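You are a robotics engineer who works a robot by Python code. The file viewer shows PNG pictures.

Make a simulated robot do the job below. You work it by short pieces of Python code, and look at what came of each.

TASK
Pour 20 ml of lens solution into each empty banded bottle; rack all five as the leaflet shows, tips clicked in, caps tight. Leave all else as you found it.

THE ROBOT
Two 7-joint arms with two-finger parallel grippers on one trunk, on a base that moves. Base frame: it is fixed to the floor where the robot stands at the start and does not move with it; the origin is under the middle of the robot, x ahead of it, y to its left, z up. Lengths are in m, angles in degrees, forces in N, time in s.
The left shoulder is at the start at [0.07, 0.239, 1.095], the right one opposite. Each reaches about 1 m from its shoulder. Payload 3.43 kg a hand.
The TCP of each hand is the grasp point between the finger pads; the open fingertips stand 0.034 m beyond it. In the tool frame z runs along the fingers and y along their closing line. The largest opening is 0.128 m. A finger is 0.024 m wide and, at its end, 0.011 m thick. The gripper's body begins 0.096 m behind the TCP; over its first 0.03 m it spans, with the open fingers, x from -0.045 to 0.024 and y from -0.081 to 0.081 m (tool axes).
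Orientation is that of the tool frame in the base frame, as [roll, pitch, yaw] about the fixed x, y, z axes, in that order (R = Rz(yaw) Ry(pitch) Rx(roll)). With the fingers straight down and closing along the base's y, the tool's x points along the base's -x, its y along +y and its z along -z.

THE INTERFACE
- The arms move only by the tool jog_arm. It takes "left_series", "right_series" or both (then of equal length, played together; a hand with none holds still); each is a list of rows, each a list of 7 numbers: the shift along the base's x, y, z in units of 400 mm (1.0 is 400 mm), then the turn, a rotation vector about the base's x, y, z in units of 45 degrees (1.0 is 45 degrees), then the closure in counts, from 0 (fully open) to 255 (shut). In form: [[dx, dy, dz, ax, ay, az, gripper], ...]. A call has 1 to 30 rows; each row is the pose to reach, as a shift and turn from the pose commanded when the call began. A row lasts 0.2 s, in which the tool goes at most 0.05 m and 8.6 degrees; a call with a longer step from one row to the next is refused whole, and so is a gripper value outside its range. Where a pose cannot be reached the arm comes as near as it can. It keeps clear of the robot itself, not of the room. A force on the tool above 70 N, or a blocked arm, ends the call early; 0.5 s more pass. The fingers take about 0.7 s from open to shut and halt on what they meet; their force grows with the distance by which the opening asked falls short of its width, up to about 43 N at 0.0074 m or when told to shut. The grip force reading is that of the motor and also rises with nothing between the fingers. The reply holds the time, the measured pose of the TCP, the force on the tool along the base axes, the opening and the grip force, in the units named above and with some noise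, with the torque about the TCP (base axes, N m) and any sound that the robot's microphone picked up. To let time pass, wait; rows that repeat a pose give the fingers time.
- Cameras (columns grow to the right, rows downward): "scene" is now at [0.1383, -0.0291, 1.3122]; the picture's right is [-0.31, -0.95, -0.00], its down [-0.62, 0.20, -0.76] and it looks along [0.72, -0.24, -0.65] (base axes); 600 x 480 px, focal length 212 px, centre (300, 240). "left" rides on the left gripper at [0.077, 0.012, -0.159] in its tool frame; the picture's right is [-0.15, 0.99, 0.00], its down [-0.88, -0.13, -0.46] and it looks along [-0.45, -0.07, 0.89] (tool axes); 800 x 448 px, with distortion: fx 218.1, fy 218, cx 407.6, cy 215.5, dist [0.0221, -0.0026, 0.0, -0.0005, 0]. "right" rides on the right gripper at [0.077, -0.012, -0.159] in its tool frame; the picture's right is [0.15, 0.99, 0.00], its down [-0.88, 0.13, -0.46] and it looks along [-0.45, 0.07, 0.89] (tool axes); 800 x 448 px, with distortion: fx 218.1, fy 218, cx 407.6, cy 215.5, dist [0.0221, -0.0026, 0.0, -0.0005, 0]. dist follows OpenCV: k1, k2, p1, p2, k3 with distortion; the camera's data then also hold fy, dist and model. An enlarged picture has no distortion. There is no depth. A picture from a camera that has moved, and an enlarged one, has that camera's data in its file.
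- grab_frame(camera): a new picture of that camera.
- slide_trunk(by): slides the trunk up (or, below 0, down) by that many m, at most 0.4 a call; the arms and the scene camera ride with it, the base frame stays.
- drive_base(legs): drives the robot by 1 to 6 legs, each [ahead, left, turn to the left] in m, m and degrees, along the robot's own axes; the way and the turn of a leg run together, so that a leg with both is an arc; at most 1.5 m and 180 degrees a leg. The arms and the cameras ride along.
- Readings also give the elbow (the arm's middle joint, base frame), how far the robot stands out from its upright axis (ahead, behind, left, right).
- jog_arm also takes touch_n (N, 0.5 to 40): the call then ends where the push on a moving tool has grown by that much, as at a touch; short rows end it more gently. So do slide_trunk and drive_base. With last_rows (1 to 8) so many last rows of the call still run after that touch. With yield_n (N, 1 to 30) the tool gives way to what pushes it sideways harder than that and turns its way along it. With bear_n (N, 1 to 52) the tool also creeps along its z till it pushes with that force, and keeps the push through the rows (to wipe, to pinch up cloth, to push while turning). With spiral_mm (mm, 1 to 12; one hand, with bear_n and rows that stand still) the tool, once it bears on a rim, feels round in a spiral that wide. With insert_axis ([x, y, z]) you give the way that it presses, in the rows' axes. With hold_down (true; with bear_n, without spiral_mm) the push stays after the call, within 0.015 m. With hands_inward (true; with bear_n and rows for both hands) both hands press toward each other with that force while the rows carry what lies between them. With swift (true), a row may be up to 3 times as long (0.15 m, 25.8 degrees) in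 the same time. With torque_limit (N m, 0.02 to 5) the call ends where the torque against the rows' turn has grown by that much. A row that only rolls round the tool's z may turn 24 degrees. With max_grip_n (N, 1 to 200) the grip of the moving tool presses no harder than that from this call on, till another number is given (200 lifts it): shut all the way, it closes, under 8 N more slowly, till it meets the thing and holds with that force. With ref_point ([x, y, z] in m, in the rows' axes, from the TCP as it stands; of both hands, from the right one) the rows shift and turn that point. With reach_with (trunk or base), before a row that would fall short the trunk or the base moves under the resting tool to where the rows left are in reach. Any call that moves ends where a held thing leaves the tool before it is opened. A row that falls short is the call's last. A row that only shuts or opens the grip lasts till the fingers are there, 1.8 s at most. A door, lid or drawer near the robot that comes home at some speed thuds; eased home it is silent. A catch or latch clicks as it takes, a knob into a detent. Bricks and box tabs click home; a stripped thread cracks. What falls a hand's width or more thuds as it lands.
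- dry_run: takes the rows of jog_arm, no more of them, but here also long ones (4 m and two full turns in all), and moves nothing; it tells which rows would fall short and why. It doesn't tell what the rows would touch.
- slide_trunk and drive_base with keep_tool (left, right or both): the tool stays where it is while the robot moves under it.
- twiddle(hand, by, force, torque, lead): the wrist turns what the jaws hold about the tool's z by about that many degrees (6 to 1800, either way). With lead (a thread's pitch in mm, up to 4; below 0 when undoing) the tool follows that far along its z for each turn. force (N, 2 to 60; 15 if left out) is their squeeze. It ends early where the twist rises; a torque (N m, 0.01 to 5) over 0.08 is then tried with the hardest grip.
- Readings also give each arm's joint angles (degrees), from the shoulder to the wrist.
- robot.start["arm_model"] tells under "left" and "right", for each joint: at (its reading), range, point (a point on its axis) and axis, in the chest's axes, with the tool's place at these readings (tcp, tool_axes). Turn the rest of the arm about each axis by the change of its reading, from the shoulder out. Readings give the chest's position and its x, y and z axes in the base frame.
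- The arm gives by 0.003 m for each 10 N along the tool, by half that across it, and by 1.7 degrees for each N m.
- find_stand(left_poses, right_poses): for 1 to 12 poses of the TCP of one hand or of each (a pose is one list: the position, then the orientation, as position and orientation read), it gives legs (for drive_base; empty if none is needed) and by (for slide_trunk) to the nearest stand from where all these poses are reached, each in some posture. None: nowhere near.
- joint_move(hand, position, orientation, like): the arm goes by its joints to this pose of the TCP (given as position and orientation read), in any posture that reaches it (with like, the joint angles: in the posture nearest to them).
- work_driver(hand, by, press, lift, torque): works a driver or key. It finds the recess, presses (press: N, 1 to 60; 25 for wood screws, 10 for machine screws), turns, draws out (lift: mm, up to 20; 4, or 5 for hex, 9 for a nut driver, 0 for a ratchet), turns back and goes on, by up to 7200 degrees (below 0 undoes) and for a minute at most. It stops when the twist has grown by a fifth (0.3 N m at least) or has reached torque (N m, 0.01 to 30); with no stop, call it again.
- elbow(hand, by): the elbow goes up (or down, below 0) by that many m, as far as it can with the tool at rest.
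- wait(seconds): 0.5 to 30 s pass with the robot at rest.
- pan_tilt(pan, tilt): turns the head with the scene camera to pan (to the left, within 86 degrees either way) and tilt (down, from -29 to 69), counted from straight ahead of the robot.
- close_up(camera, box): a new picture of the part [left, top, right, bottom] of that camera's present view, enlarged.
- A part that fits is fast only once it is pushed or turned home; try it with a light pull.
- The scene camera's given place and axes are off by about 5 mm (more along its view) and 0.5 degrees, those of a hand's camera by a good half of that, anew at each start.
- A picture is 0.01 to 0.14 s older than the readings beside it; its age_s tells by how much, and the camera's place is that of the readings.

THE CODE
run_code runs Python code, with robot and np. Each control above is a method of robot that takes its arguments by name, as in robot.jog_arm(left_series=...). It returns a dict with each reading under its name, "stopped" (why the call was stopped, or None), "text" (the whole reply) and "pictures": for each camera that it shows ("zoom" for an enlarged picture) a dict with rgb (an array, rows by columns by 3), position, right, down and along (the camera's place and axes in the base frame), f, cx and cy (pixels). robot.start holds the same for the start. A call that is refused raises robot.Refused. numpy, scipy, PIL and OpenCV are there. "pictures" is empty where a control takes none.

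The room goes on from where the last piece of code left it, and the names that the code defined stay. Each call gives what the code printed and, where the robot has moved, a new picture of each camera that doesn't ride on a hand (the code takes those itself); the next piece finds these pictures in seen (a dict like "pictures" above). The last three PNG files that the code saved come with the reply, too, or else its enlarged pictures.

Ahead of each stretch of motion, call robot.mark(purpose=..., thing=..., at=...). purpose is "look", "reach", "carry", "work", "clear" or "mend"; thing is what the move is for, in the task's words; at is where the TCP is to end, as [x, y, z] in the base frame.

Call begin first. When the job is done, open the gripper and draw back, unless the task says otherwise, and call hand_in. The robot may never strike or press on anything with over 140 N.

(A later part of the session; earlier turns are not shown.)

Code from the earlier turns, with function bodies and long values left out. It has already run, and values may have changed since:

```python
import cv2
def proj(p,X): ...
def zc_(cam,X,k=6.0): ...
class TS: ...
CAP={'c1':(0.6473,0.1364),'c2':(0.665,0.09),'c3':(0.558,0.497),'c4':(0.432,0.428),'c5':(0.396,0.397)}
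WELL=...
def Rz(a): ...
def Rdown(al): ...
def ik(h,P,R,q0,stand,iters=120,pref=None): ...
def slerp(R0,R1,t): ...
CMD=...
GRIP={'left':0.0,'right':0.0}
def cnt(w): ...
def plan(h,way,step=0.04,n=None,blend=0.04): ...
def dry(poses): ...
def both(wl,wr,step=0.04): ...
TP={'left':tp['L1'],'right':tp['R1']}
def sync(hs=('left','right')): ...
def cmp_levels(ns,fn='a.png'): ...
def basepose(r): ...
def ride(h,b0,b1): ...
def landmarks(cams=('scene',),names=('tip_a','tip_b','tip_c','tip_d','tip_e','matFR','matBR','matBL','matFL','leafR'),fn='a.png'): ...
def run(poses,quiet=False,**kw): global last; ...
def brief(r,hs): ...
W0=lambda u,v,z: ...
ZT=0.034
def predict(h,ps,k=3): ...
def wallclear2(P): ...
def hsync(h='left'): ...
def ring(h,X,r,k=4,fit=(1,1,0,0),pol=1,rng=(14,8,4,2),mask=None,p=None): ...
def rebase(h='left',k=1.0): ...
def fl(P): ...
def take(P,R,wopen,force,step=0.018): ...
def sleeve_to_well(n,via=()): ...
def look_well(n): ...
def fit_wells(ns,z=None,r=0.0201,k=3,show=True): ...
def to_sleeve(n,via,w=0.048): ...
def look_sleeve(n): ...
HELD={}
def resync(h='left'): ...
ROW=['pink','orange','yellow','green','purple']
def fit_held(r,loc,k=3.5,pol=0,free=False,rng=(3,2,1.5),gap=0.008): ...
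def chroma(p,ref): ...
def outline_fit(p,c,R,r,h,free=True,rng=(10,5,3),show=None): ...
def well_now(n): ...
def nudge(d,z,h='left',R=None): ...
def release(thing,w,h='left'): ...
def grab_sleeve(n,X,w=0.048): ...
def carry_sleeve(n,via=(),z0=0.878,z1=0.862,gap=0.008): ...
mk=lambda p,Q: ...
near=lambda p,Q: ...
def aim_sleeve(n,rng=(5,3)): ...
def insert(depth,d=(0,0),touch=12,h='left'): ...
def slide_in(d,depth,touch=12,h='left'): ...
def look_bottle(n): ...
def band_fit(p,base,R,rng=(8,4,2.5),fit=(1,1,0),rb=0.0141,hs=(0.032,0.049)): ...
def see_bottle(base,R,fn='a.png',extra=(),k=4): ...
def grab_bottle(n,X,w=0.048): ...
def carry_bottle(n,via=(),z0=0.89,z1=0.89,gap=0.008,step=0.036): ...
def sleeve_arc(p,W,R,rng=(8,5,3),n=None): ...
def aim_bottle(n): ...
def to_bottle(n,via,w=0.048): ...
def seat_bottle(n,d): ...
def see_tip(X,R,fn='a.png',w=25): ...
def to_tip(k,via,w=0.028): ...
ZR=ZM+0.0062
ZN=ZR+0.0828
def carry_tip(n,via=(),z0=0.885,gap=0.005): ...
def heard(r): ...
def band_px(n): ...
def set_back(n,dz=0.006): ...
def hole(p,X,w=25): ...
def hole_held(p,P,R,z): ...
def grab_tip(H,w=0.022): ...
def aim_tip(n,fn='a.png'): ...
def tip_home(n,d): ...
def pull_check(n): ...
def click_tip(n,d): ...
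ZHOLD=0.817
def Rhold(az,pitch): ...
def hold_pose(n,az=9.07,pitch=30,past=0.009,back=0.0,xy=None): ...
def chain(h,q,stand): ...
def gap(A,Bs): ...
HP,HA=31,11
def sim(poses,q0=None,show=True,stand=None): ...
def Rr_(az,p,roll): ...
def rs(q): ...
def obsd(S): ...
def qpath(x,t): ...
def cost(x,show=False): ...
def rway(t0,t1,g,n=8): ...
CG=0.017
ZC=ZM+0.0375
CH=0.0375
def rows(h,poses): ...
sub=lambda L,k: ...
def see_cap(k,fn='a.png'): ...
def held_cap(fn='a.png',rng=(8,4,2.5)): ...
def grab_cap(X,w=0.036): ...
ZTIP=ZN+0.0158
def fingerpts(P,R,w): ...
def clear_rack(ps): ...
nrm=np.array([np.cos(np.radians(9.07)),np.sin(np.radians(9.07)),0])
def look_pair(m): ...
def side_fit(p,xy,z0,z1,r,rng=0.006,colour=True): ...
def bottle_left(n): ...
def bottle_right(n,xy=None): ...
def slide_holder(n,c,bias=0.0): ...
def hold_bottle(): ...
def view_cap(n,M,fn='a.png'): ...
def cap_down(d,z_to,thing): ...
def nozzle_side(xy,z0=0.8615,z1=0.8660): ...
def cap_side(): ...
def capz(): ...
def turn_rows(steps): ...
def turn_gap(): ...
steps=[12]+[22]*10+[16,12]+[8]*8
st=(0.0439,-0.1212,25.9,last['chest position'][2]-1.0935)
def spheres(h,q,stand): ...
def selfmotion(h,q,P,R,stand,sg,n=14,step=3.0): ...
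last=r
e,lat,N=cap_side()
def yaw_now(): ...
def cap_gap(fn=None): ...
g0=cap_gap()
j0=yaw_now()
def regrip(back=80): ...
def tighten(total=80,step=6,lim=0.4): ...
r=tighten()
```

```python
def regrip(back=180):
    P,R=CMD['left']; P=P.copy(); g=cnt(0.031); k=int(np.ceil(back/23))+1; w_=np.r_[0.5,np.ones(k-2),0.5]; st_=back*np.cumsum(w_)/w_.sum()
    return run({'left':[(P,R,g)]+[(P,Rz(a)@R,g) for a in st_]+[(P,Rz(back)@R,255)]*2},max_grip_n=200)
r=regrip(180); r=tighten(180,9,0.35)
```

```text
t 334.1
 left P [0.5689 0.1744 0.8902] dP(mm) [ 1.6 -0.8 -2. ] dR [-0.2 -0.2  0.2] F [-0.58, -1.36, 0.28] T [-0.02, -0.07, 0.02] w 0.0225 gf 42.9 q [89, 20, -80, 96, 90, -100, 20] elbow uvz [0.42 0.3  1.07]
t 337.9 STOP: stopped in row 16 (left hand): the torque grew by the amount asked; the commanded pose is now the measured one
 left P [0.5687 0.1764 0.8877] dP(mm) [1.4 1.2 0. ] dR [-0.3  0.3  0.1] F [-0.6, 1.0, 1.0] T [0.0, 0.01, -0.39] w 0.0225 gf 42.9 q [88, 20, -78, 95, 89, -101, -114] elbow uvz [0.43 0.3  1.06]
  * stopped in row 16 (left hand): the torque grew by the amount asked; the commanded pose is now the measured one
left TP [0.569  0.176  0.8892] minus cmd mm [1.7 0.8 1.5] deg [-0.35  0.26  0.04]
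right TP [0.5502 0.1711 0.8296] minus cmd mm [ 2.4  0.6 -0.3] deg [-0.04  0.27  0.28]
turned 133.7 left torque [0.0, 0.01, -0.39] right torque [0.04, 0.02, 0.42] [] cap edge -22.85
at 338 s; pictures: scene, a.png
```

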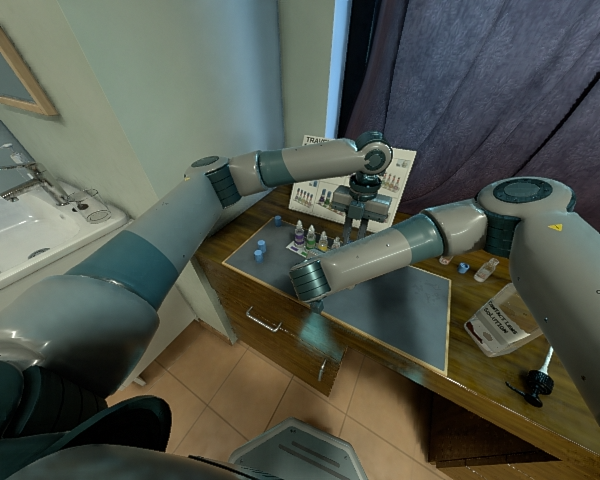

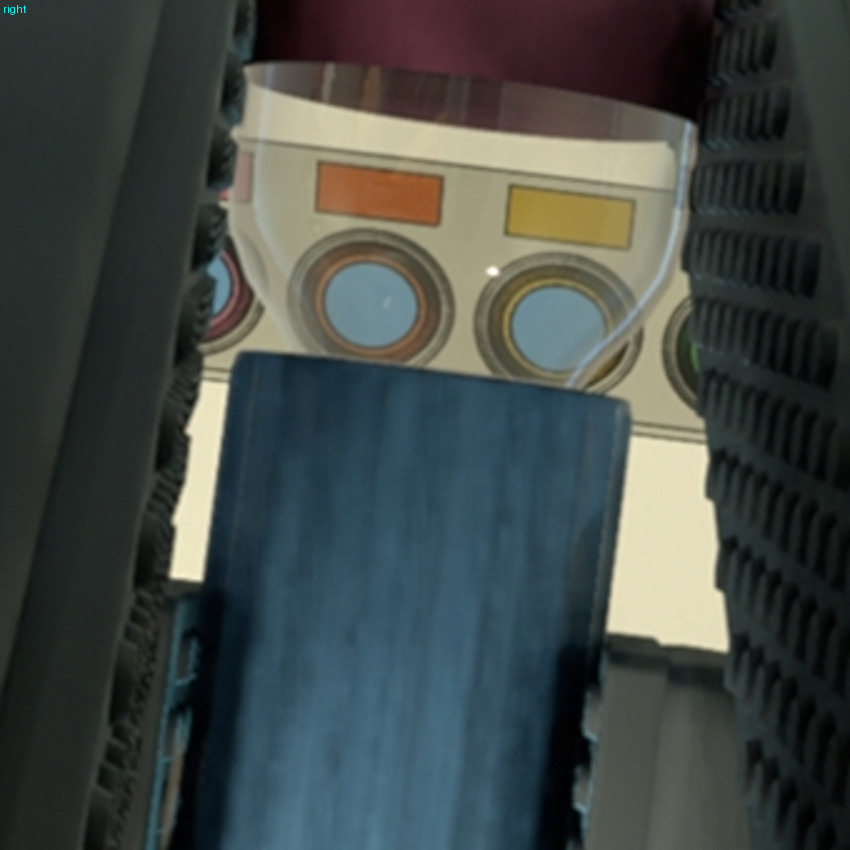

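```python
def rib_phase():
    "a strip across the cap's ribs, to see whether it has turned"
    Pr,Rr=TP['right']; N=Pr+Rr@HELD['noz']; q=zc_('right',N-[0,0,0.016],6); im=np.asarray(q['rgb']).astype('float32').mean(2)
    v=N-q['position']; v[2]=0; v/=np.linalg.norm(v); lat=np.array([-v[1],v[0],0]); a=np.radians(np.arange(-50,50,0.25)); pr=[]
    for z in np.linspace(-0.02,-0.012,17):
        uv=proj(q,N+0.0118*(np.outer(np.sin(a),lat)-np.outer(np.cos(a),v))+[0,0,z]).astype('float32'); pr.append(cv2.remap(im,uv[None,:,0],uv[None,:,1],cv2.INTER_LINEAR)[0])
    s=np.mean(pr,0); return s-cv2.GaussianBlur(s[None],(0,0),20)[0]
s0=rib_phase(); j0=yaw_now(); g0=cap_gap()
r=run({'left':turn_rows([1.5]*5)},torque_limit=0.2); sync()
s1=rib_phase(); cc=[np.sum(s0[40:-40]*np.roll(s1,k)[40:-40]) for k in range(-30,31)]
print('hand turned',j0-yaw_now(),'ribs moved',(np.argmax(cc)-30)*0.25,'torques',r['left_torque'],r['right_torque'],heard(r),g0,cap_gap())
```

```text
t 339.1 STOP: stopped in row 4 (left hand): the torque grew by the amount asked; the commanded pose is now the measured one
 left P [0.569  0.1762 0.8893] dP(mm) [1.7 1.  1.6] dR [-0.7  0.4 -0. ] F [0.7, -0.5, -0.3] T [0.0, 0.02, -0.18] w 0.0225 gf 43.4 q [87, 20, -78, 95, 89, -101, -116] elbow uvz [0.43 0.3  1.06]
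  * stopped in row 4 (left hand): the torque grew by the amount asked; the commanded pose is now the measured one
left TP [0.5684 0.1759 0.8896] minus cmd mm [1.1 0.7 1.9] deg [-0.71  0.31 -0.02]
right TP [0.5496 0.1731 0.8291] minus cmd mm [ 1.8  2.6 -0.8] deg [-0.37  0.27 -0.9 ]
hand turned 2.3000000000000114 ribs moved 0.0 torques [0.0, 0.02, -0.18] [-0.02, -0.01, 0.19] [] -22.9 -22.8
at 339 s; pictures: scene, 1098_zoom.png, 1103_zoom.png, 1104_zoom.png
```

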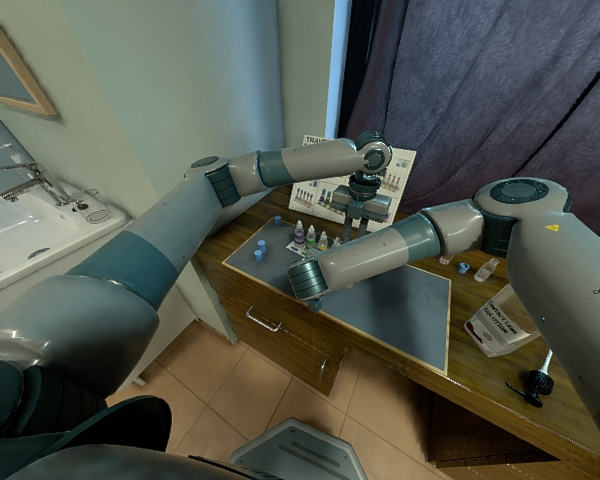

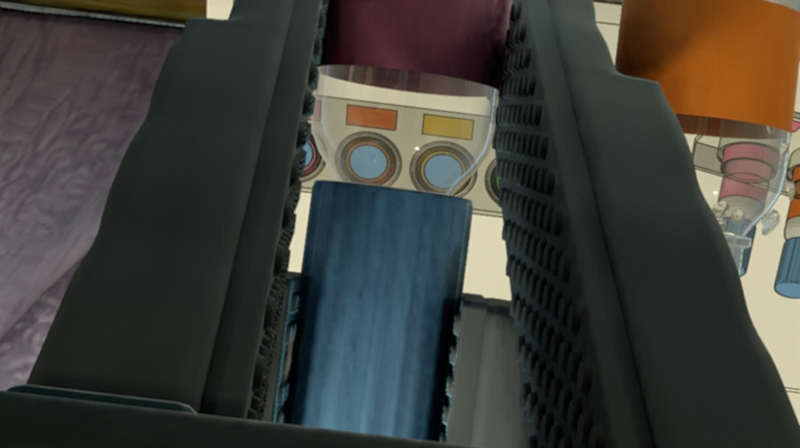

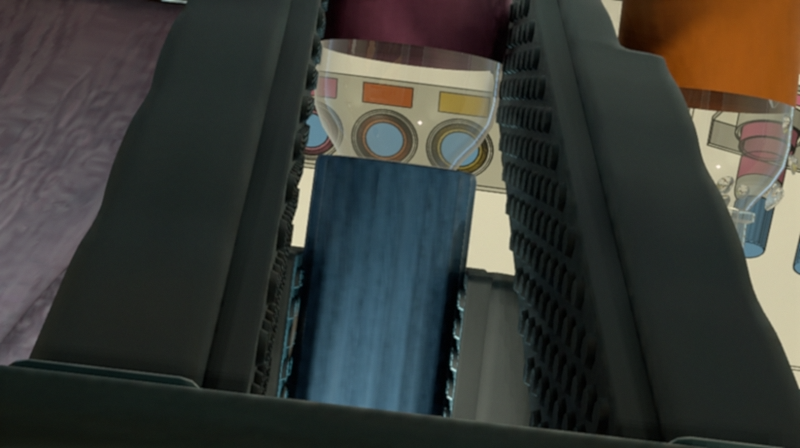

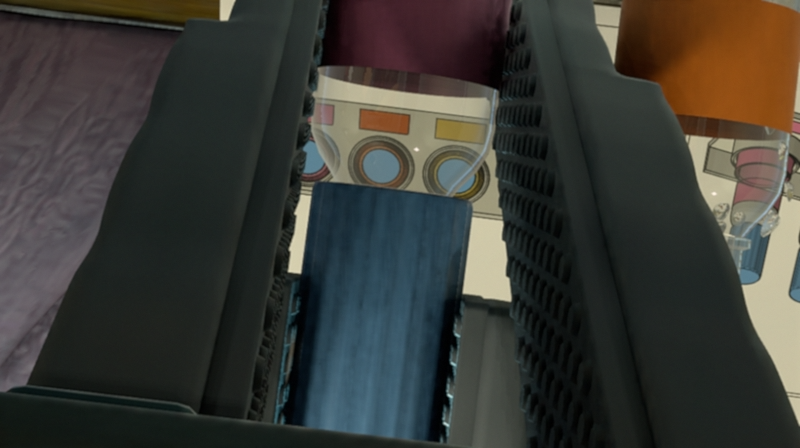

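```python
def AL_of(R): return np.degrees(np.arctan2(R[1,0],R[0,0]))
WH=cnt(0.0345)
def sweep(pts,a0,a1,g):
    "waypoints with the yaw spread evenly over the way's length"
    P=[CMD['left'][0]]+[np.array(p,float) for p in pts]; s=np.cumsum([0]+[np.linalg.norm(b-a) for a,b in zip(P[:-1],P[1:])]); out=[]
    for i in range(1,len(P)):
        k=max(1,int(np.ceil(abs(a1-a0)*(s[i]-s[i-1])/s[-1]/100)))
        for j in range(1,k+1):
            out.append((P[i-1]+(P[i]-P[i-1])*j/k,Rdown(a0+(a1-a0)*(s[i-1]+(s[i]-s[i-1])*j/k)/s[-1]),g[min(i-1,len(g)-1)],0.05))
    return out
def plan_next(n0,n,k,pts,a1,wait_right=False):
    a0=AL_of(CMD['left'][1]); a0=a0 if a0<a1 else a0-360
    P=CMD['left'][0]; c=np.array(CAP[k][:2])
    wl=sweep([(P[0],P[1],0.928)]+pts+[(*c,ZC+ZT+0.006)],a0,a1,[cnt(0.031),cnt(0.042)])
    Pr,Rr=CMD['right']; Rn=Rhold(HA,HP); Pn,_=hold_pose(n,HA,HP,back=0.048)
    wr=[(Pr-Rr[:,2]*0.052,Rn,WH,0.012),(Pn,Rn,WH)]
    return both(wl,wr,0.048)
def clear_left(ps,skip=None):
    out=[]
    for P,R,g in ps:
        Q=fingerpts(P,R,0.128*(1-g/255)); obs=[(WELL[m],0.014,0.879) for m in ROW if m!=skip]+[(CAP[c][:2],0.012,ZC) for c in LEFTCAPS]
        out.append(min(np.hypot(np.maximum(0,np.linalg.norm(Q[:,:2]-xy,axis=1)-r),np.maximum(0,Q[:,2]-z)).min() for xy,r,z in obs))
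    return np.round(out,3)
LEFTCAPS=['c2','c3','c4','c5']
resync('left'); resync('right'); CMD['left'][1]=Rdown(AL_of(TP['left'][1])); print(AL_of(CMD['left'][1]))
pa=plan_next('pink','orange','c2',[(0.62,0.13,0.928),(*CAP['c2'][:2],0.885)],165); qA=sim(pa)
print(clear_left(pa['left'],'pink')); print(clear_rack(pa['right'])); dry(pa)
```

```text
14.597614265708252
2 R [  94.   -3. -114.  115.   42. -109.  135.] elbow [ 0.57 -0.07  1.09] L [  95.   20.  -86.   95.   95.  -95. -102.] gap 0.065 big 0.080
5 R [  95.   -4. -113.  116.   44. -111.  136.] elbow [ 0.57 -0.07  1.1 ] L [100.  17. -91.  91. 100. -92. -79.] gap 0.076 big 0.091
8 R [  97.   -5. -114.  118.   47. -111.  139.] elbow [ 0.56 -0.06  1.11] L [102.  12. -95.  85. 102. -89. -56.] gap 0.064 big 0.107
11 R [  99.   -7. -114.  118.   50. -110.  141.] elbow [ 0.55 -0.05  1.13] L [102.   8. -97.  79. 103. -87. -33.] gap 0.059 big 0.125
14 R [ 100.   -9. -114.  115.   51. -109.  141.] elbow [ 0.54 -0.04  1.13] L [100.   4. -98.  74. 102. -86. -10.] gap 0.057 big 0.136
17 R [ 100.  -11. -114.  113.   51. -108.  140.] elbow [ 0.54 -0.03  1.13] L [ 97.   2. -98.  72. 100. -85.  14.] gap 0.048 big 0.142
20 R [  99.  -11. -114.  111.   51. -108.  139.] elbow [ 0.53 -0.02  1.13] L [ 95.   2. -98.  72.  98. -84.  28.] gap 0.035 big 0.143
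rows 21 worst: arms 0.035 big bottle 0.078 wall 0.148 ik 0.0000
[0.018 0.014 0.009 0.009 0.016 0.022 0.03  0.041 0.052 0.065 0.077 0.077 0.069 0.062 0.055 0.049 0.04  0.029 0.02  0.015 0.014]
[0.    0.    0.    0.    0.    0.    0.    0.001 0.006 0.01  0.013 0.015 0.014 0.014 0.014 0.013 0.013 0.014 0.015 0.016 0.017]
every row is in reach
at 339 s; pictures: scene
```

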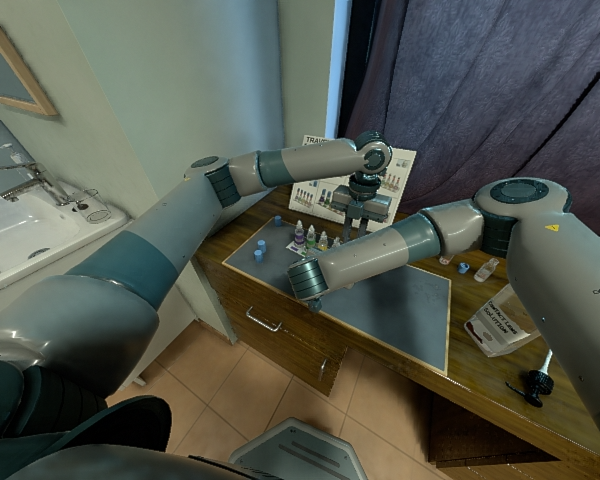

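```python
def sweep(pts,a0,a1,g,b=(0.01,)):
    P=[CMD['left'][0]]+[np.array(p,float) for p in pts]; s=np.cumsum([0]+[np.linalg.norm(q-a) for a,q in zip(P[:-1],P[1:])]); out=[]
    for i in range(1,len(P)):
        k=max(1,int(np.ceil(abs(a1-a0)*(s[i]-s[i-1])/s[-1]/100)))
        for j in range(1,k+1):
            out.append((P[i-1]+(P[i]-P[i-1])*j/k,Rdown(a0+(a1-a0)*(s[i-1]+(s[i]-s[i-1])*j/k)/s[-1]),g[min(i-1,len(g)-1)],b[i-1] if i-1<len(b) and j==k else 0.045))
    return out
def plan_carry(n,pts,a1,step=0.048,capz_=None):
    a0=AL_of(CMD['left'][1])%360; P=CMD['left'][0]; l=HELD['cap']; hov=np.array([*WELL[n],ZTIP+0.005+CH])-Rdown(a1)@l
    wl=sweep([(P[0],P[1],0.89)]+pts+[hov+[0,0,0.012]],a0,a1,[255],b=(0.04,)); wl[-1]=wl[-1][:3]+(0.012,)
    return plan('left',wl+[(hov,Rdown(a1),255)],step),hov
def trial(pa,n,k,pts,a1,show=False):
    sv_={h:[CMD[h][0].copy(),CMD[h][1].copy()] for h in CMD}; sg_=dict(GRIP)
    try:
        q=sim(pa,show=show)
        for h in pa: CMD[h]=[pa[h][-1][0],pa[h][-1][1]]; GRIP[h]=pa[h][-1][2]
        Ph,Rh_=hold_pose(n,HA,HP); pm=both([(CMD['left'][0]-[0,0,0.023],None)],[(Ph,Rh_)],0.012); q=sim(pm,q,show=show)
        for h in pm: CMD[h]=[pm[h][-1][0],pm[h][-1][1]]
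        pc,hov=plan_carry(n,pts,a1); q=sim({'left':pc},q,show=show); print(q['left'].round(0),q['right'].round(0),len(pc))
        ql,_,_=ik('left',hov-[0,0,0.04],Rdown(a1),q['left'],st,20); SR=spheres('right',q['right'],st); g=[]
        for j7 in range(170,-171,-20): ql[6]=j7; g.append(gap(spheres('left',ql,st),SR)[0])
        print('turning gap',round(min(g),3))
    finally: CMD.update(sv_); GRIP.update(sg_)
st=(0.0439,-0.1212,25.9,last['chest position'][2]-1.0935)
for a1 in (130,150,165):
    print(a1); pa=plan_next('pink','orange','c2',[(0.62,0.13,0.928),(*CAP['c2'][:2],0.885)],a1); trial(pa,'orange','c2',[(0.625,0.15,0.945)],250)
```

```text
130
rows 17 worst: arms 0.034 big bottle 0.078 wall 0.149 ik 0.0000
rows 7 worst: arms 0.034 big bottle 0.104 wall 0.276 ik 0.0000
rows 18 worst: arms 0.040 big bottle 0.104 wall 0.124 ik 0.0000
[106.  24. -99.  94. 104. -86. 113.] [  94.   -8. -114.  107.   43. -106.  133.] 18
turning gap 0.028
150
rows 20 worst: arms 0.034 big bottle 0.078 wall 0.148 ik 0.0000
rows 7 worst: arms 0.034 big bottle 0.104 wall 0.276 ik 0.0000
rows 15 worst: arms 0.025 big bottle 0.104 wall 0.123 ik 0.0000
[106.  24. -99.  94. 104. -87. 113.] [  94.   -8. -114.  107.   43. -106.  133.] 15
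turning gap 0.028
165
rows 21 worst: arms 0.035 big bottle 0.078 wall 0.148 ik 0.0000
rows 7 worst: arms 0.034 big bottle 0.104 wall 0.276 ik 0.0000
rows 14 worst: arms 0.015 big bottle 0.104 wall 0.123 ik 0.0000
[105.  24. -99.  94. 104. -87. 113.] [  94.   -8. -114.  107.   43. -106.  133.] 14
turning gap 0.028
at 339 s; pictures: none, as the robot has not moved
```

```python
def let_go(n):
    robot.mark(purpose='clear',thing='capped %s bottle'%n,at=fl(CMD['left'][0]+[0,0,0.035]))
    r=run({'left':[(CMD['left'][0].copy(),CMD['left'][1],cnt(0.031))],'right':[(CMD['right'][0].copy(),CMD['right'][1],WH)]}); sync(); resync('left'); resync('right')
def arrive(n,k):
    sync(); X=see_cap(k); c,r_,lat,q=bottle_right(n); P,R=TP['right']; print('bottle in right tool',(R.T@(np.array([*c[:2],ZHOLD])-P)*1000).round(1),round(r_,4),'shift',((c[:2]-WELL[n])*1000).round(1))
    for m in ROW:
        if abs(ROW.index(m)-ROW.index(n))==1:
            co,ro,_,_=bottle_right(m); print('  ',m,(R.T@(np.array([*co[:2],ZHOLD])-P)*1000).round(1),round(ro,4))
    Xc=np.array([*c[:2],0.84]); q=zc_('right',Xc,2.2); t=TS(1,220,2); t.add(q,Xc,[((*c[:2],ZR+h),0.0141) for h in (0.032,0.049)]); t.save('b.png')
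    return X,c
let_go('pink')
pa=plan_next('pink','orange','c2',[(0.62,0.13,0.928),(*CAP['c2'][:2],0.885)],130); print(clear_rack(pa['right']),clear_left(pa['left']))
robot.mark(purpose='reach',thing='blue screw cap, the right hand moving to the orange bottle',at=fl([*CAP['c2'][:2],ZC+ZT-CG]))
r=run(pa); X,c=arrive('orange','c2')
```

```text
t 339.7
 left P [0.5697 0.1756 0.8902] dP(mm) [ 1.3 -0.3  0.6] dR [-0.7  0.2  0.6] F [-0.21, 0.1, 0.06] T [0.02, -0.01, 0.02] w 0.0307 gf 0.1 q [87, 20, -78, 95, 89, -101, -116] elbow uvz [0.43 0.3  1.06]
 right P [0.5515 0.1711 0.8305] dP(mm) [ 1.9 -2.   1.4] dR [-0.4  0.2 -0.8] F [0.3, -0.33, -0.03] T [0.01, 0.01, 0.01] w 0.0342 gf 0.0 q [94, -3, -114, 114, 42, -109, 134] elbow uvz [ 0.53 -0.23  1.09]
left TP [0.5696 0.1756 0.8898] minus cmd mm [ 1.2 -0.3  0.2] deg [-0.76  0.24  0.58]
right TP [0.5512 0.1715 0.8299] minus cmd mm [ 1.6 -1.6  0.8] deg [-0.38  0.24 -0.8 ]
[0.003 0.003 0.003 0.003 0.003 0.005 0.008 0.012 0.014 0.014 0.013 0.013 0.012 0.013 0.015 0.016 0.017] [0.004 0.004 0.003 0.015 0.015 0.015 0.015 0.021 0.03  0.042 0.057 0.055 0.046 0.034 0.022 0.015 0.014]
t 343.8
 left P [0.6622 0.0879 0.8459] dP(mm) [-0.8 -0.2 -0.2] dR [-0.2 -0.3  0.4] F [0.3, 0.3, -0.2] T [-0.02, 0.0, -0.01] w 0.0414 gf 0.1 q [87, 3, -85, 74, 85, -94, -5] elbow uvz [0.46 0.18 1.06]
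 right P [0.5017 0.2086 0.8537] dP(mm) [ 0.9  0.7 -0.9] dR [-0.4  0.2 -0.9] F [-0.3, 0.5, 0.3] T [0.0, -0.01, 0.0] w 0.0342 gf 0.0 q [101, -13, -116, 110, 52, -106, 141] elbow uvz [ 0.5  -0.16  1.14]
left TP [0.6621 0.088  0.8462] minus cmd mm [-0.9 -0.1  0.1] deg [-0.09 -0.24  0.42]
right TP [0.5006 0.2084 0.8536] minus cmd mm [-0.2  0.5 -1. ] deg [-0.32  0.23 -0.95]
cap top in tool [-1.4  0.8 40.2] 0.31 shift [ 0.9 -0.7  0. ]
bottle in right tool [-1.3  0.9 72.5] 0.0136 shift [-0.   0.1]
   pink [ -0.6 -45.4  71.8] 0.0141
   yellow [-2.1 46.  73.5] 0.0138
at 344 s; pictures: scene, a.png, b.png
```

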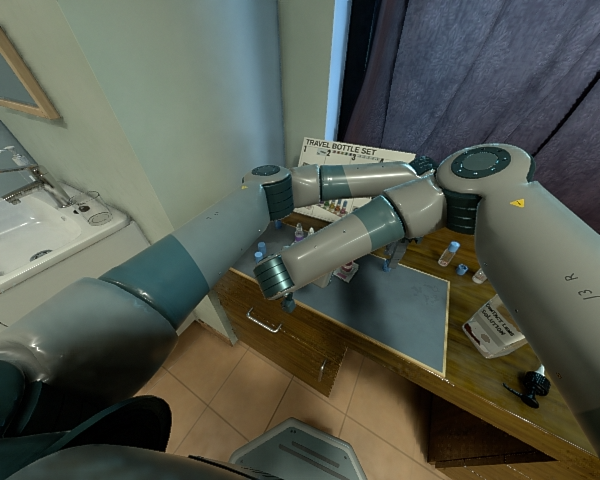

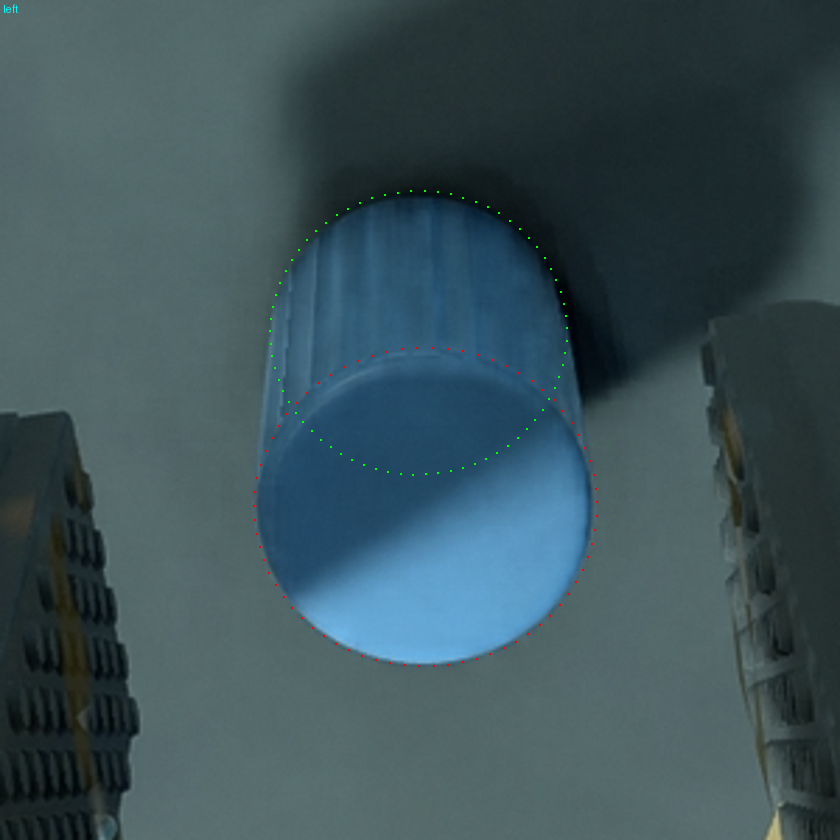

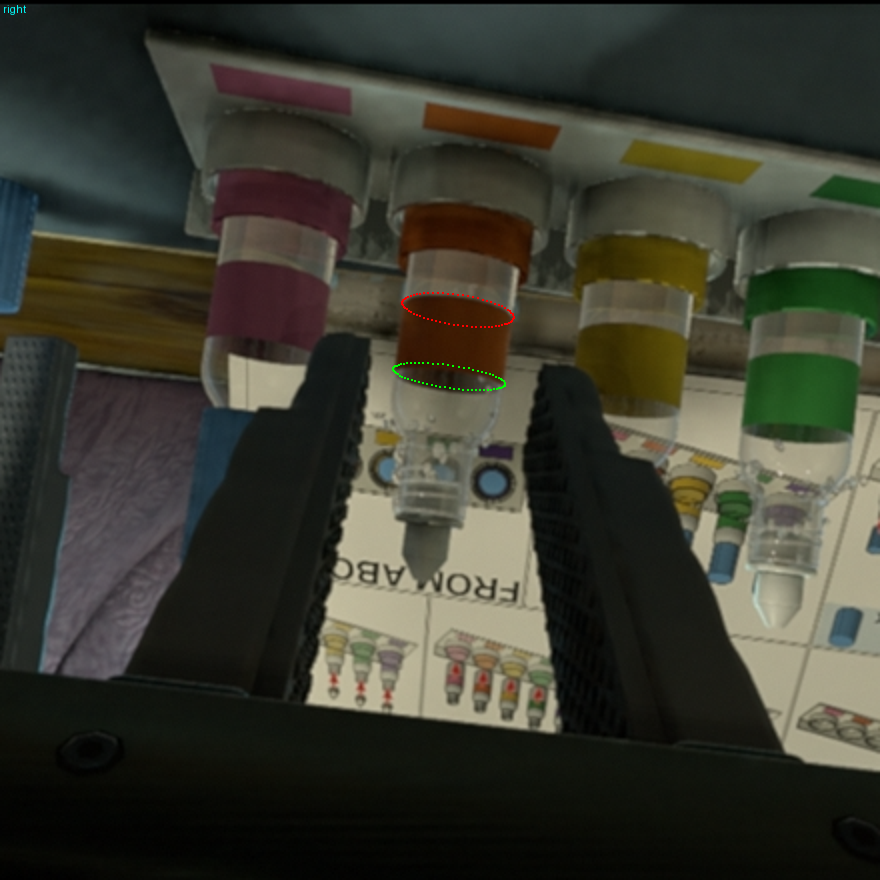

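```python
def gaps_for(n,a1=250):
    st=(0.0439,-0.1212,25.9,last['chest position'][2]-1.0935); Ph,Rh_=hold_pose(n,HA,HP)
    qr,_,el=ik('right',Ph,Rh_,np.array(last['right_joint angles']),st,12); ql=np.array(last['left_joint angles']); ql[6]=0
    ql,_,_=ik('left',np.array([*WELL[n],0.893]),Rdown(135),ql,st,14); SR=spheres('right',qr,st); g=[]
    for j7 in range(170,-171,-20): ql[6]=j7; g.append(gap(spheres('left',ql,st),SR)[0])
    print(qr.round(0),el.round(3),'turning gap',round(min(g),3)); return min(g)
gaps_for('orange'); print(last['right_elbow'])
```

```text
[  99.  -10. -120.  106.   48. -100.  138.] [ 0.54  -0.03   1.132] turning gap 0.021
[0.5258, -0.0188, 1.1449]
at 344 s; pictures: none, as the robot has not moved
```

```python
def both_in(n,X,c,bias=0.0,left=True):
    for h in ('left','right'): CMD[h]=[TP[h][0].copy(),TP[h][1].copy()]
    P,R=CMD['right']; Rh=Rhold(HA,HP); T=np.array([*c[:2],ZHOLD])-Rh[:,2]*(ZT-0.0085)+Rh[:,1]*bias; d=Rh.T@(T-P)
    Pl,Rl=CMD['left']; Rv=Rdown(AL_of(Rl)); Tl=X+[0,0,ZT-CG+0.0005]
    robot.mark(purpose='reach',thing='blue screw cap, and the %s bottle to hold it'%n,at=fl(Tl))
    k=int(np.ceil(d[2]/0.0048)); pr=[]; pl=[]
    for i in range(k):
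        f=(i+1)/k; s=min(1,(i+1)/2); pr.append((P+Rh@[d[0]*s,d[1]*s,d[2]*f],slerp(R,Rh,s),GRIP['right']))
        pl.append((Pl+(Tl-Pl)*[s,s,f],slerp(Rl,Rv,s),GRIP['left']+(cnt(0.033)-GRIP['left'])*f))
    r=run({'left':pl,'right':pr},touch_n=5); sync()
    c2,r_,lat,q=bottle_right(n,c[:2]); P,R=TP['right']; l=R.T@(np.array([*c2[:2],ZHOLD])-P); print('bottle axis in right tool',(l*1000).round(1),round(r_,4))
    Xc=np.array([*c2[:2],0.835]); q=zc_('right',Xc,2.5); t=TS(1,220,2); t.add(q,Xc,[((*c2[:2],ZR+h),0.0141) for h in (0.032,0.049)]); t.save('b.png')
    P,R=TP['left']; HELD['cap']=R.T@(X-P); lc,e=held_cap(rng=(12,6,3)); print('cap in left tool',(lc*1000).round(1))
    return r,l,lc
r,l,lc=both_in('orange',X,c,-0.0002)
```

```text
t 346.4
 left P [0.6638 0.0888 0.8235] dP(mm) [-0.1  1.4 -0.1] dR [ 0.1 -0.2 -0.1] F [-0.1, 0.7, 0.4] T [0.03, -0.03, 0.02] w 0.0335 gf 0.0 q [85, 2, -86, 73, 84, -92, -6] elbow uvz [0.46 0.18 1.05]
 right P [0.5421 0.2136 0.8298] dP(mm) [ 1.3 -2.1 -0.3] dR [-0.1 -0.  -0.4] F [0.7, 0.5, 0.1] T [0.01, 0.0, 0.04] w 0.0342 gf 0.1 q [99, -10, -119, 106, 48, -102, 138] elbow uvz [ 0.51 -0.18  1.13]
left TP [0.6645 0.0878 0.8231] minus cmd mm [ 0.6  0.4 -0.5] deg [ 0.05 -0.19 -0.09]
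right TP [0.5413 0.2144 0.8307] minus cmd mm [ 0.6 -1.3  0.5] deg [ 0.    0.03 -0.43]
bottle axis in right tool [ 0.6  2.4 25.5] 0.0136
cap in left tool [ 0.5 -0.5 17. ]
at 346 s; pictures: scene, b.png, a.png
```

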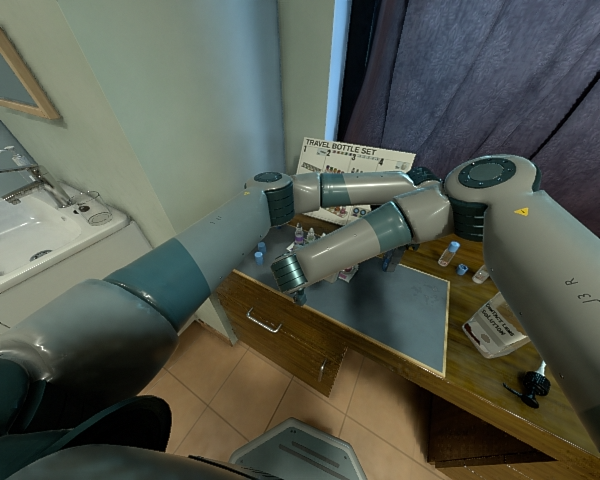

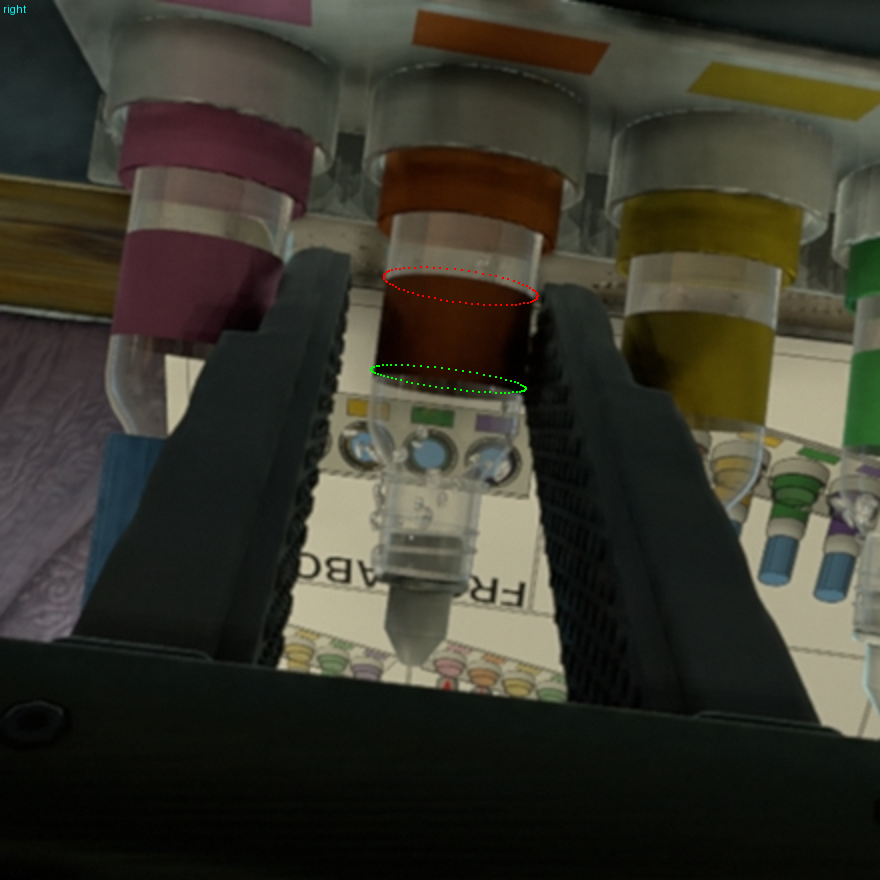

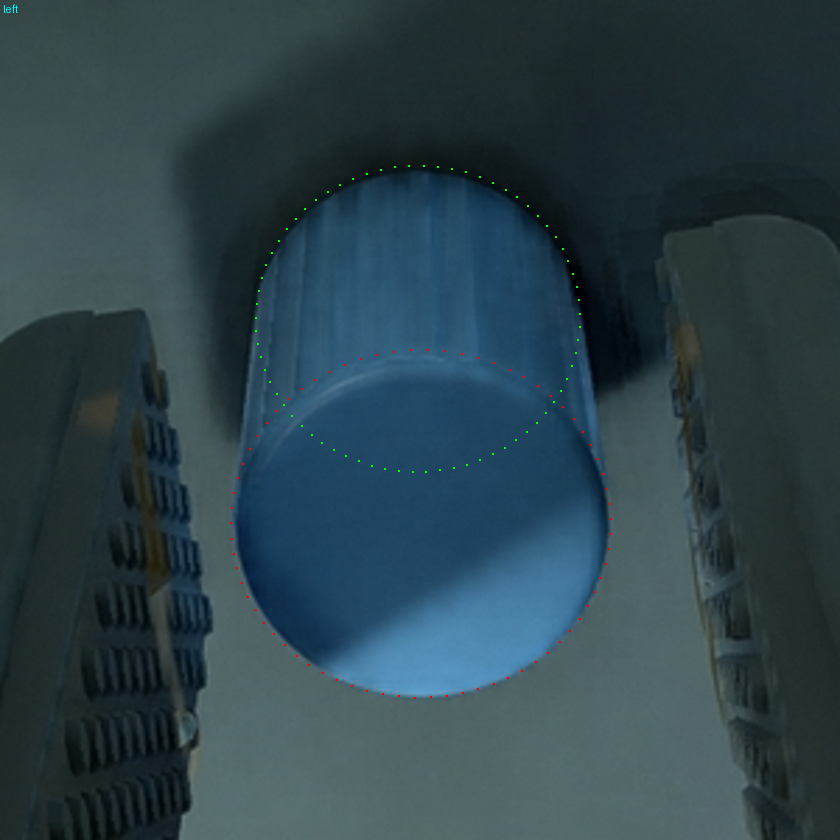

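```python
def close_both(n,dy):
    Pl,Rl=CMD['left']; Pr,Rr=CMD['right']; T=Pr+Rr[:,1]*dy
    L=[(Pl.copy(),Rl,255)]*2; Rw=[(T,Rr,255)]*2
    if abs(dy)>0.0008: L=[(Pl.copy(),Rl,GRIP['left'])]+L; Rw=[(T,Rr,GRIP['right'])]+Rw
    r=run({'left':L,'right':Rw},max_grip_n=200); sync(); resync('left')
    P,R=TP['left']; HELD['cap'][2]=P[2]-ZC; l,e=held_cap(None,rng=(8,4,2.5)); HELD['cap']=l; print('cap in left tool',(l*1000).round(2))
    P,R=TP['right']; a=(0.817-P[2])/R[2,2]; ax=P+R[:,2]*a; ax[:2]+=nrm[:2]*((np.array(WELL[n])-ax[:2])@nrm[:2])
    nozzle_side(ax[:2]); return r
r=close_both('orange',0.002)
pc,hov=plan_carry('orange',[(0.625,0.15,0.945)],250); sim({'left':pc},show=False); dry({'left':pc})
```

```text
t 347.3
 left P [0.6639 0.0887 0.8234] dP(mm) [ 0.   1.3 -0.2] dR [-0.  -0.1 -0.1] F [-0.73, -0.21, 0.36] T [0.0, -0.01, 0.03] w 0.0226 gf 43.2 q [85, 2, -86, 73, 84, -92, -6] elbow uvz [0.46 0.18 1.05]
 right P [0.5417 0.2172 0.8311] dP(mm) [ 1.3 -0.4  1. ] dR [-0.2  0.1  0. ] F [-0.26, 0.05, 0.28] T [-0.01, -0.02, 0.05] w 0.0260 gf 42.9 q [99, -11, -119, 106, 48, -101, 138] elbow uvz [ 0.51 -0.18  1.13]
left TP [0.6646 0.0876 0.823 ] minus cmd mm [ 0.7  0.2 -0.5] deg [-0.01 -0.12 -0.1 ]
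right TP [0.5412 0.2174 0.8314] minus cmd mm [ 0.8 -0.2  1.2] deg [-0.12  0.03  0.05]
cap in left tool [ 0.19 -0.19 16.96]
nozzle in right tool [-38.87  -0.4    1.31] r 0.0056
rows 18 worst: arms 0.023 big bottle 0.143 wall 0.123 ik 0.0000
every row is in reach
at 347 s; pictures: scene, 1135_zoom.png, 1136_zoom.png
```

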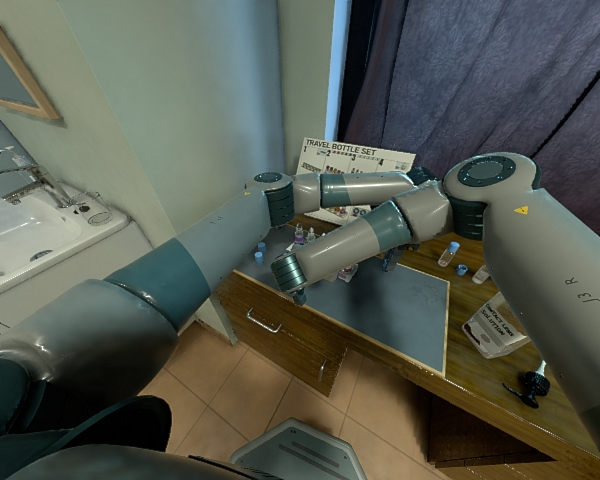

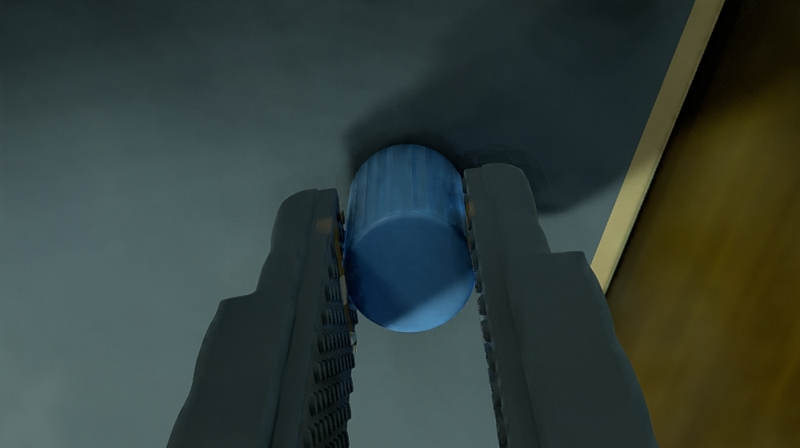

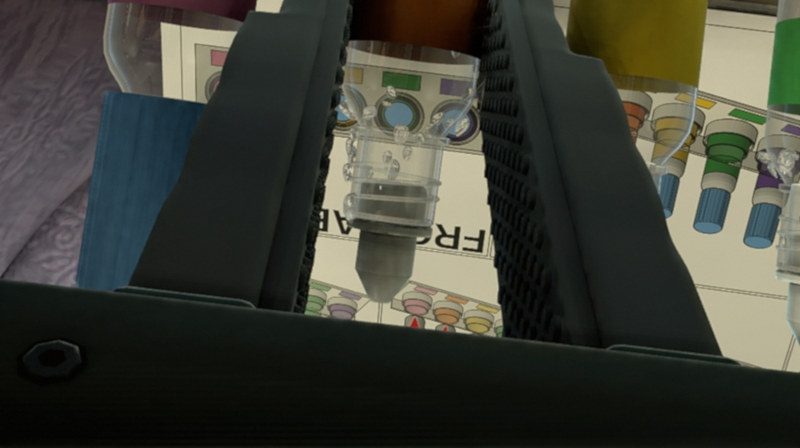

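```python
def plan_carry(n,pts,a1,step=0.048,zb=0.8670):
    a0=AL_of(CMD['left'][1])%360; P=CMD['left'][0]; l=HELD['cap']; Pr,Rr=TP['right']; N=Pr+Rr@HELD.get('noz',np.zeros(3))
    xy=N[:2] if np.linalg.norm(N[:2]-WELL[n])<0.004 else np.array(WELL[n]); hov=np.array([*xy,zb+CH])-Rdown(a1)@l
    wl=sweep([(P[0],P[1],0.89)]+pts+[hov+[0,0,0.024]],a0,a1,[255],b=(0.04,)); wl[-1]=wl[-1][:3]+(0.010,)
    return plan('left',wl+[(hov,Rdown(a1),255)],step),hov
def view_cap(n,M,fn='a.png'):
    P,R=TP['left']; top=P+R@HELD['cap']; bot=top+R[:,2]*CH
    p=zc_('left',np.array([*M[:2],0.85]),6); t=TS(2,130,3.2)
    t.add(p,np.array([*M[:2],0.848]),[((*M[:2],ZN+0.0017),0.0088),(bot,0.0118),((*M[:2],ZR+0.055),0.0139),((*M[:2],ZR+0.0665),0.0095)])
    q=zc_('right',np.array([*M[:2],0.858]),4.5); t.add(q,np.array([*M[:2],0.858]),[((*M[:2],ZN+0.0017),0.0088),(bot,0.0118)]); t.save(fn)
    return p,q,bot
def check_cap(n):
    sync(); e,lat,N=cap_side(); p,q,bot=view_cap(n,N); print('cap - nozzle by poses',((bot-N)*1000).round(1),'left right-axis',p['right'].round(2)); return e,lat,N,p,bot
pc,hov=plan_carry('orange',[(0.625,0.15,0.945)],250)
robot.mark(purpose='carry',thing='cap onto the orange bottle',at=fl(hov-[0,0,0.022]))
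r=run({'left':pc}); e,lat,N,p,bot=check_cap('orange')
```

```text
t 351.5
 left P [0.5593 0.2225 0.9224] dP(mm) [-2.6  1.1  0.9] dR [ 0.3  0.1 -0.1] F [0.2, 0.1, 0.0] T [0.0, -0.01, -0.01] w 0.0226 gf 42.9 q [94, 25, -84, 96, 94, -98, 115] elbow uvz [0.41 0.33 1.11]
left TP [0.5601 0.2226 0.9225] minus cmd mm [-1.8  1.2  1.1] deg [ 0.22  0.15 -0.09]
right TP [0.5394 0.2176 0.8311] minus cmd mm [-1. -0.  1.] deg [-0.12  0.05  0.11]
cap - nozzle across the right view (mm) 1.45 r 0.0118 lat [-0.24  0.97  0.  ]
cap - nozzle by poses [-0.1  1.2  4.3] left right-axis [-0.88  0.48  0.01]
at 351 s; pictures: scene, a.png
```

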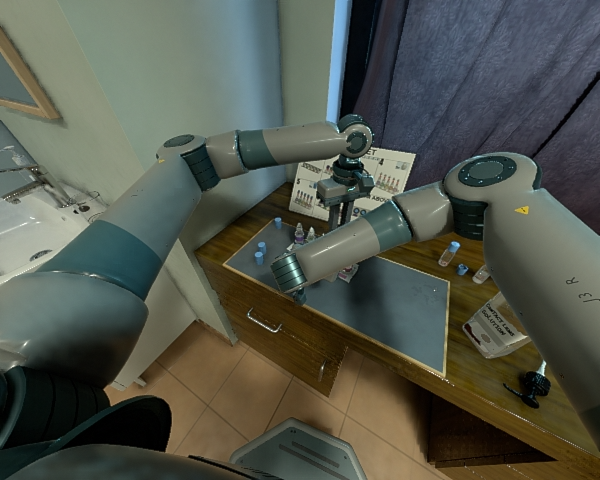

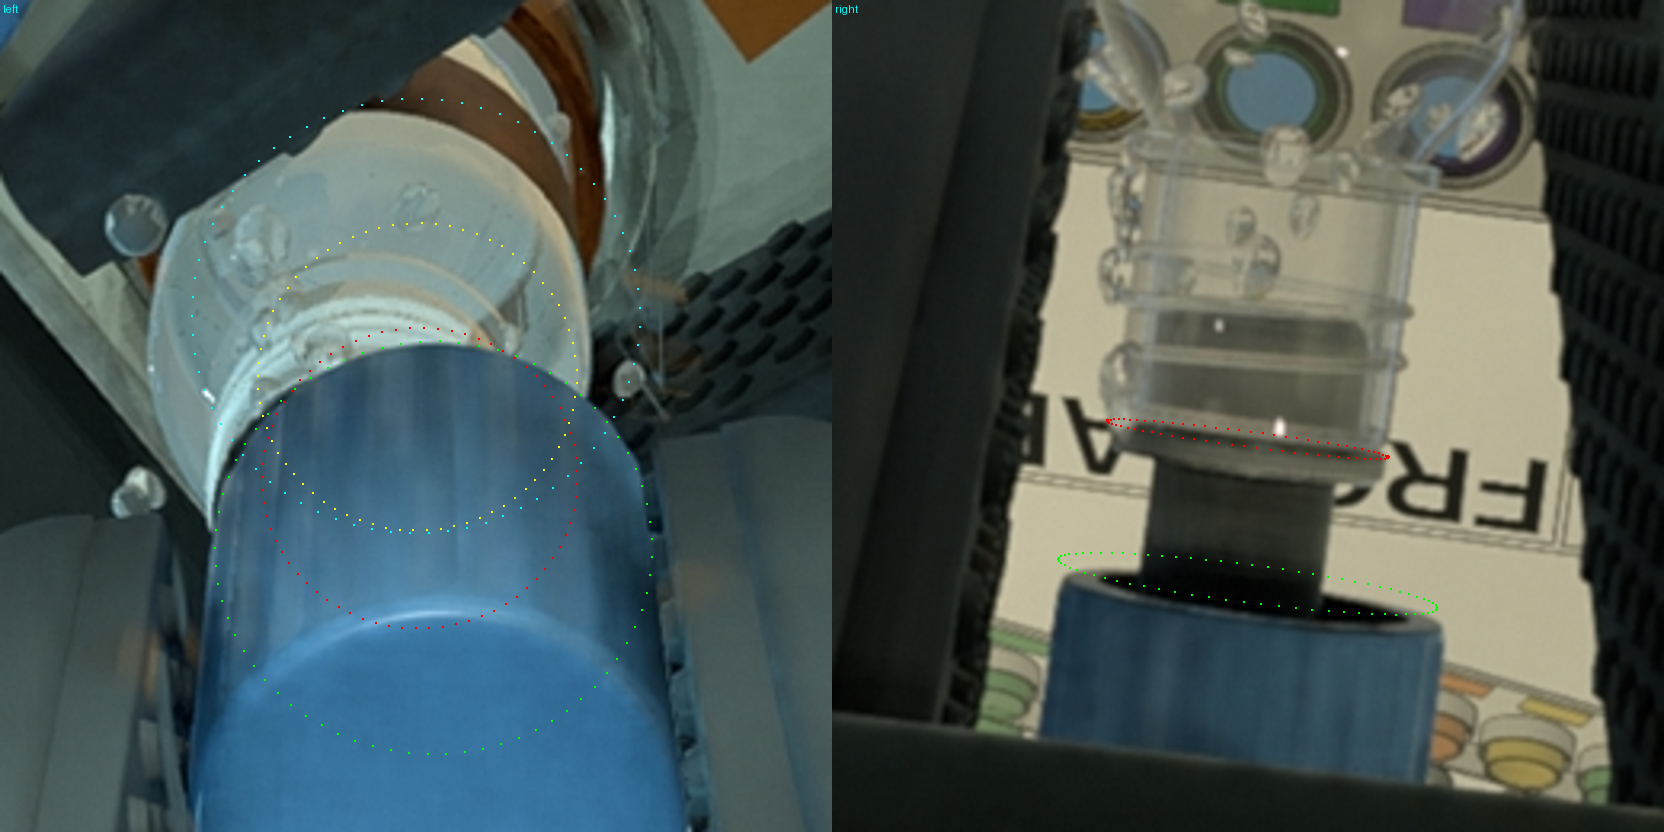

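```python
def cap_nudge(d,dz):
    P0,Rv=CMD['left']; P0=P0.copy(); d=np.array([d[0],d[1],0])
    return run({'left':[(P0-d*0.7-[0,0,dz*0.35],Rv,255),(P0-d-[0,0,dz],Rv,255)]})
r=cap_nudge((-0.0034,0.0007),0.0045); e,lat,N,p,bot=check_cap('orange')
```

```text
t 352.3
 left P [0.5642 0.2209 0.9173] dP(mm) [-1.1  0.2  0.3] dR [ 0.3  0.1 -0.1] F [0.0, 0.6, 0.0] T [-0.02, 0.01, -0.01] w 0.0226 gf 43.3 q [94, 24, -84, 95, 94, -98, 115] elbow uvz [0.41 0.33 1.11]
left TP [0.5646 0.221  0.9176] minus cmd mm [-0.7  0.3  0.6] deg [ 0.26  0.24 -0.05]
right TP [0.5395 0.2176 0.8311] minus cmd mm [-0.9 -0.   1. ] deg [-0.12  0.05  0.11]
cap - nozzle across the right view (mm) -1.1 r 0.0116 lat [-0.24  0.97  0.  ]
cap - nozzle by poses [ 4.2 -0.3 -0.6] left right-axis [-0.88  0.48  0.01]
at 352 s; pictures: scene, a.png
```

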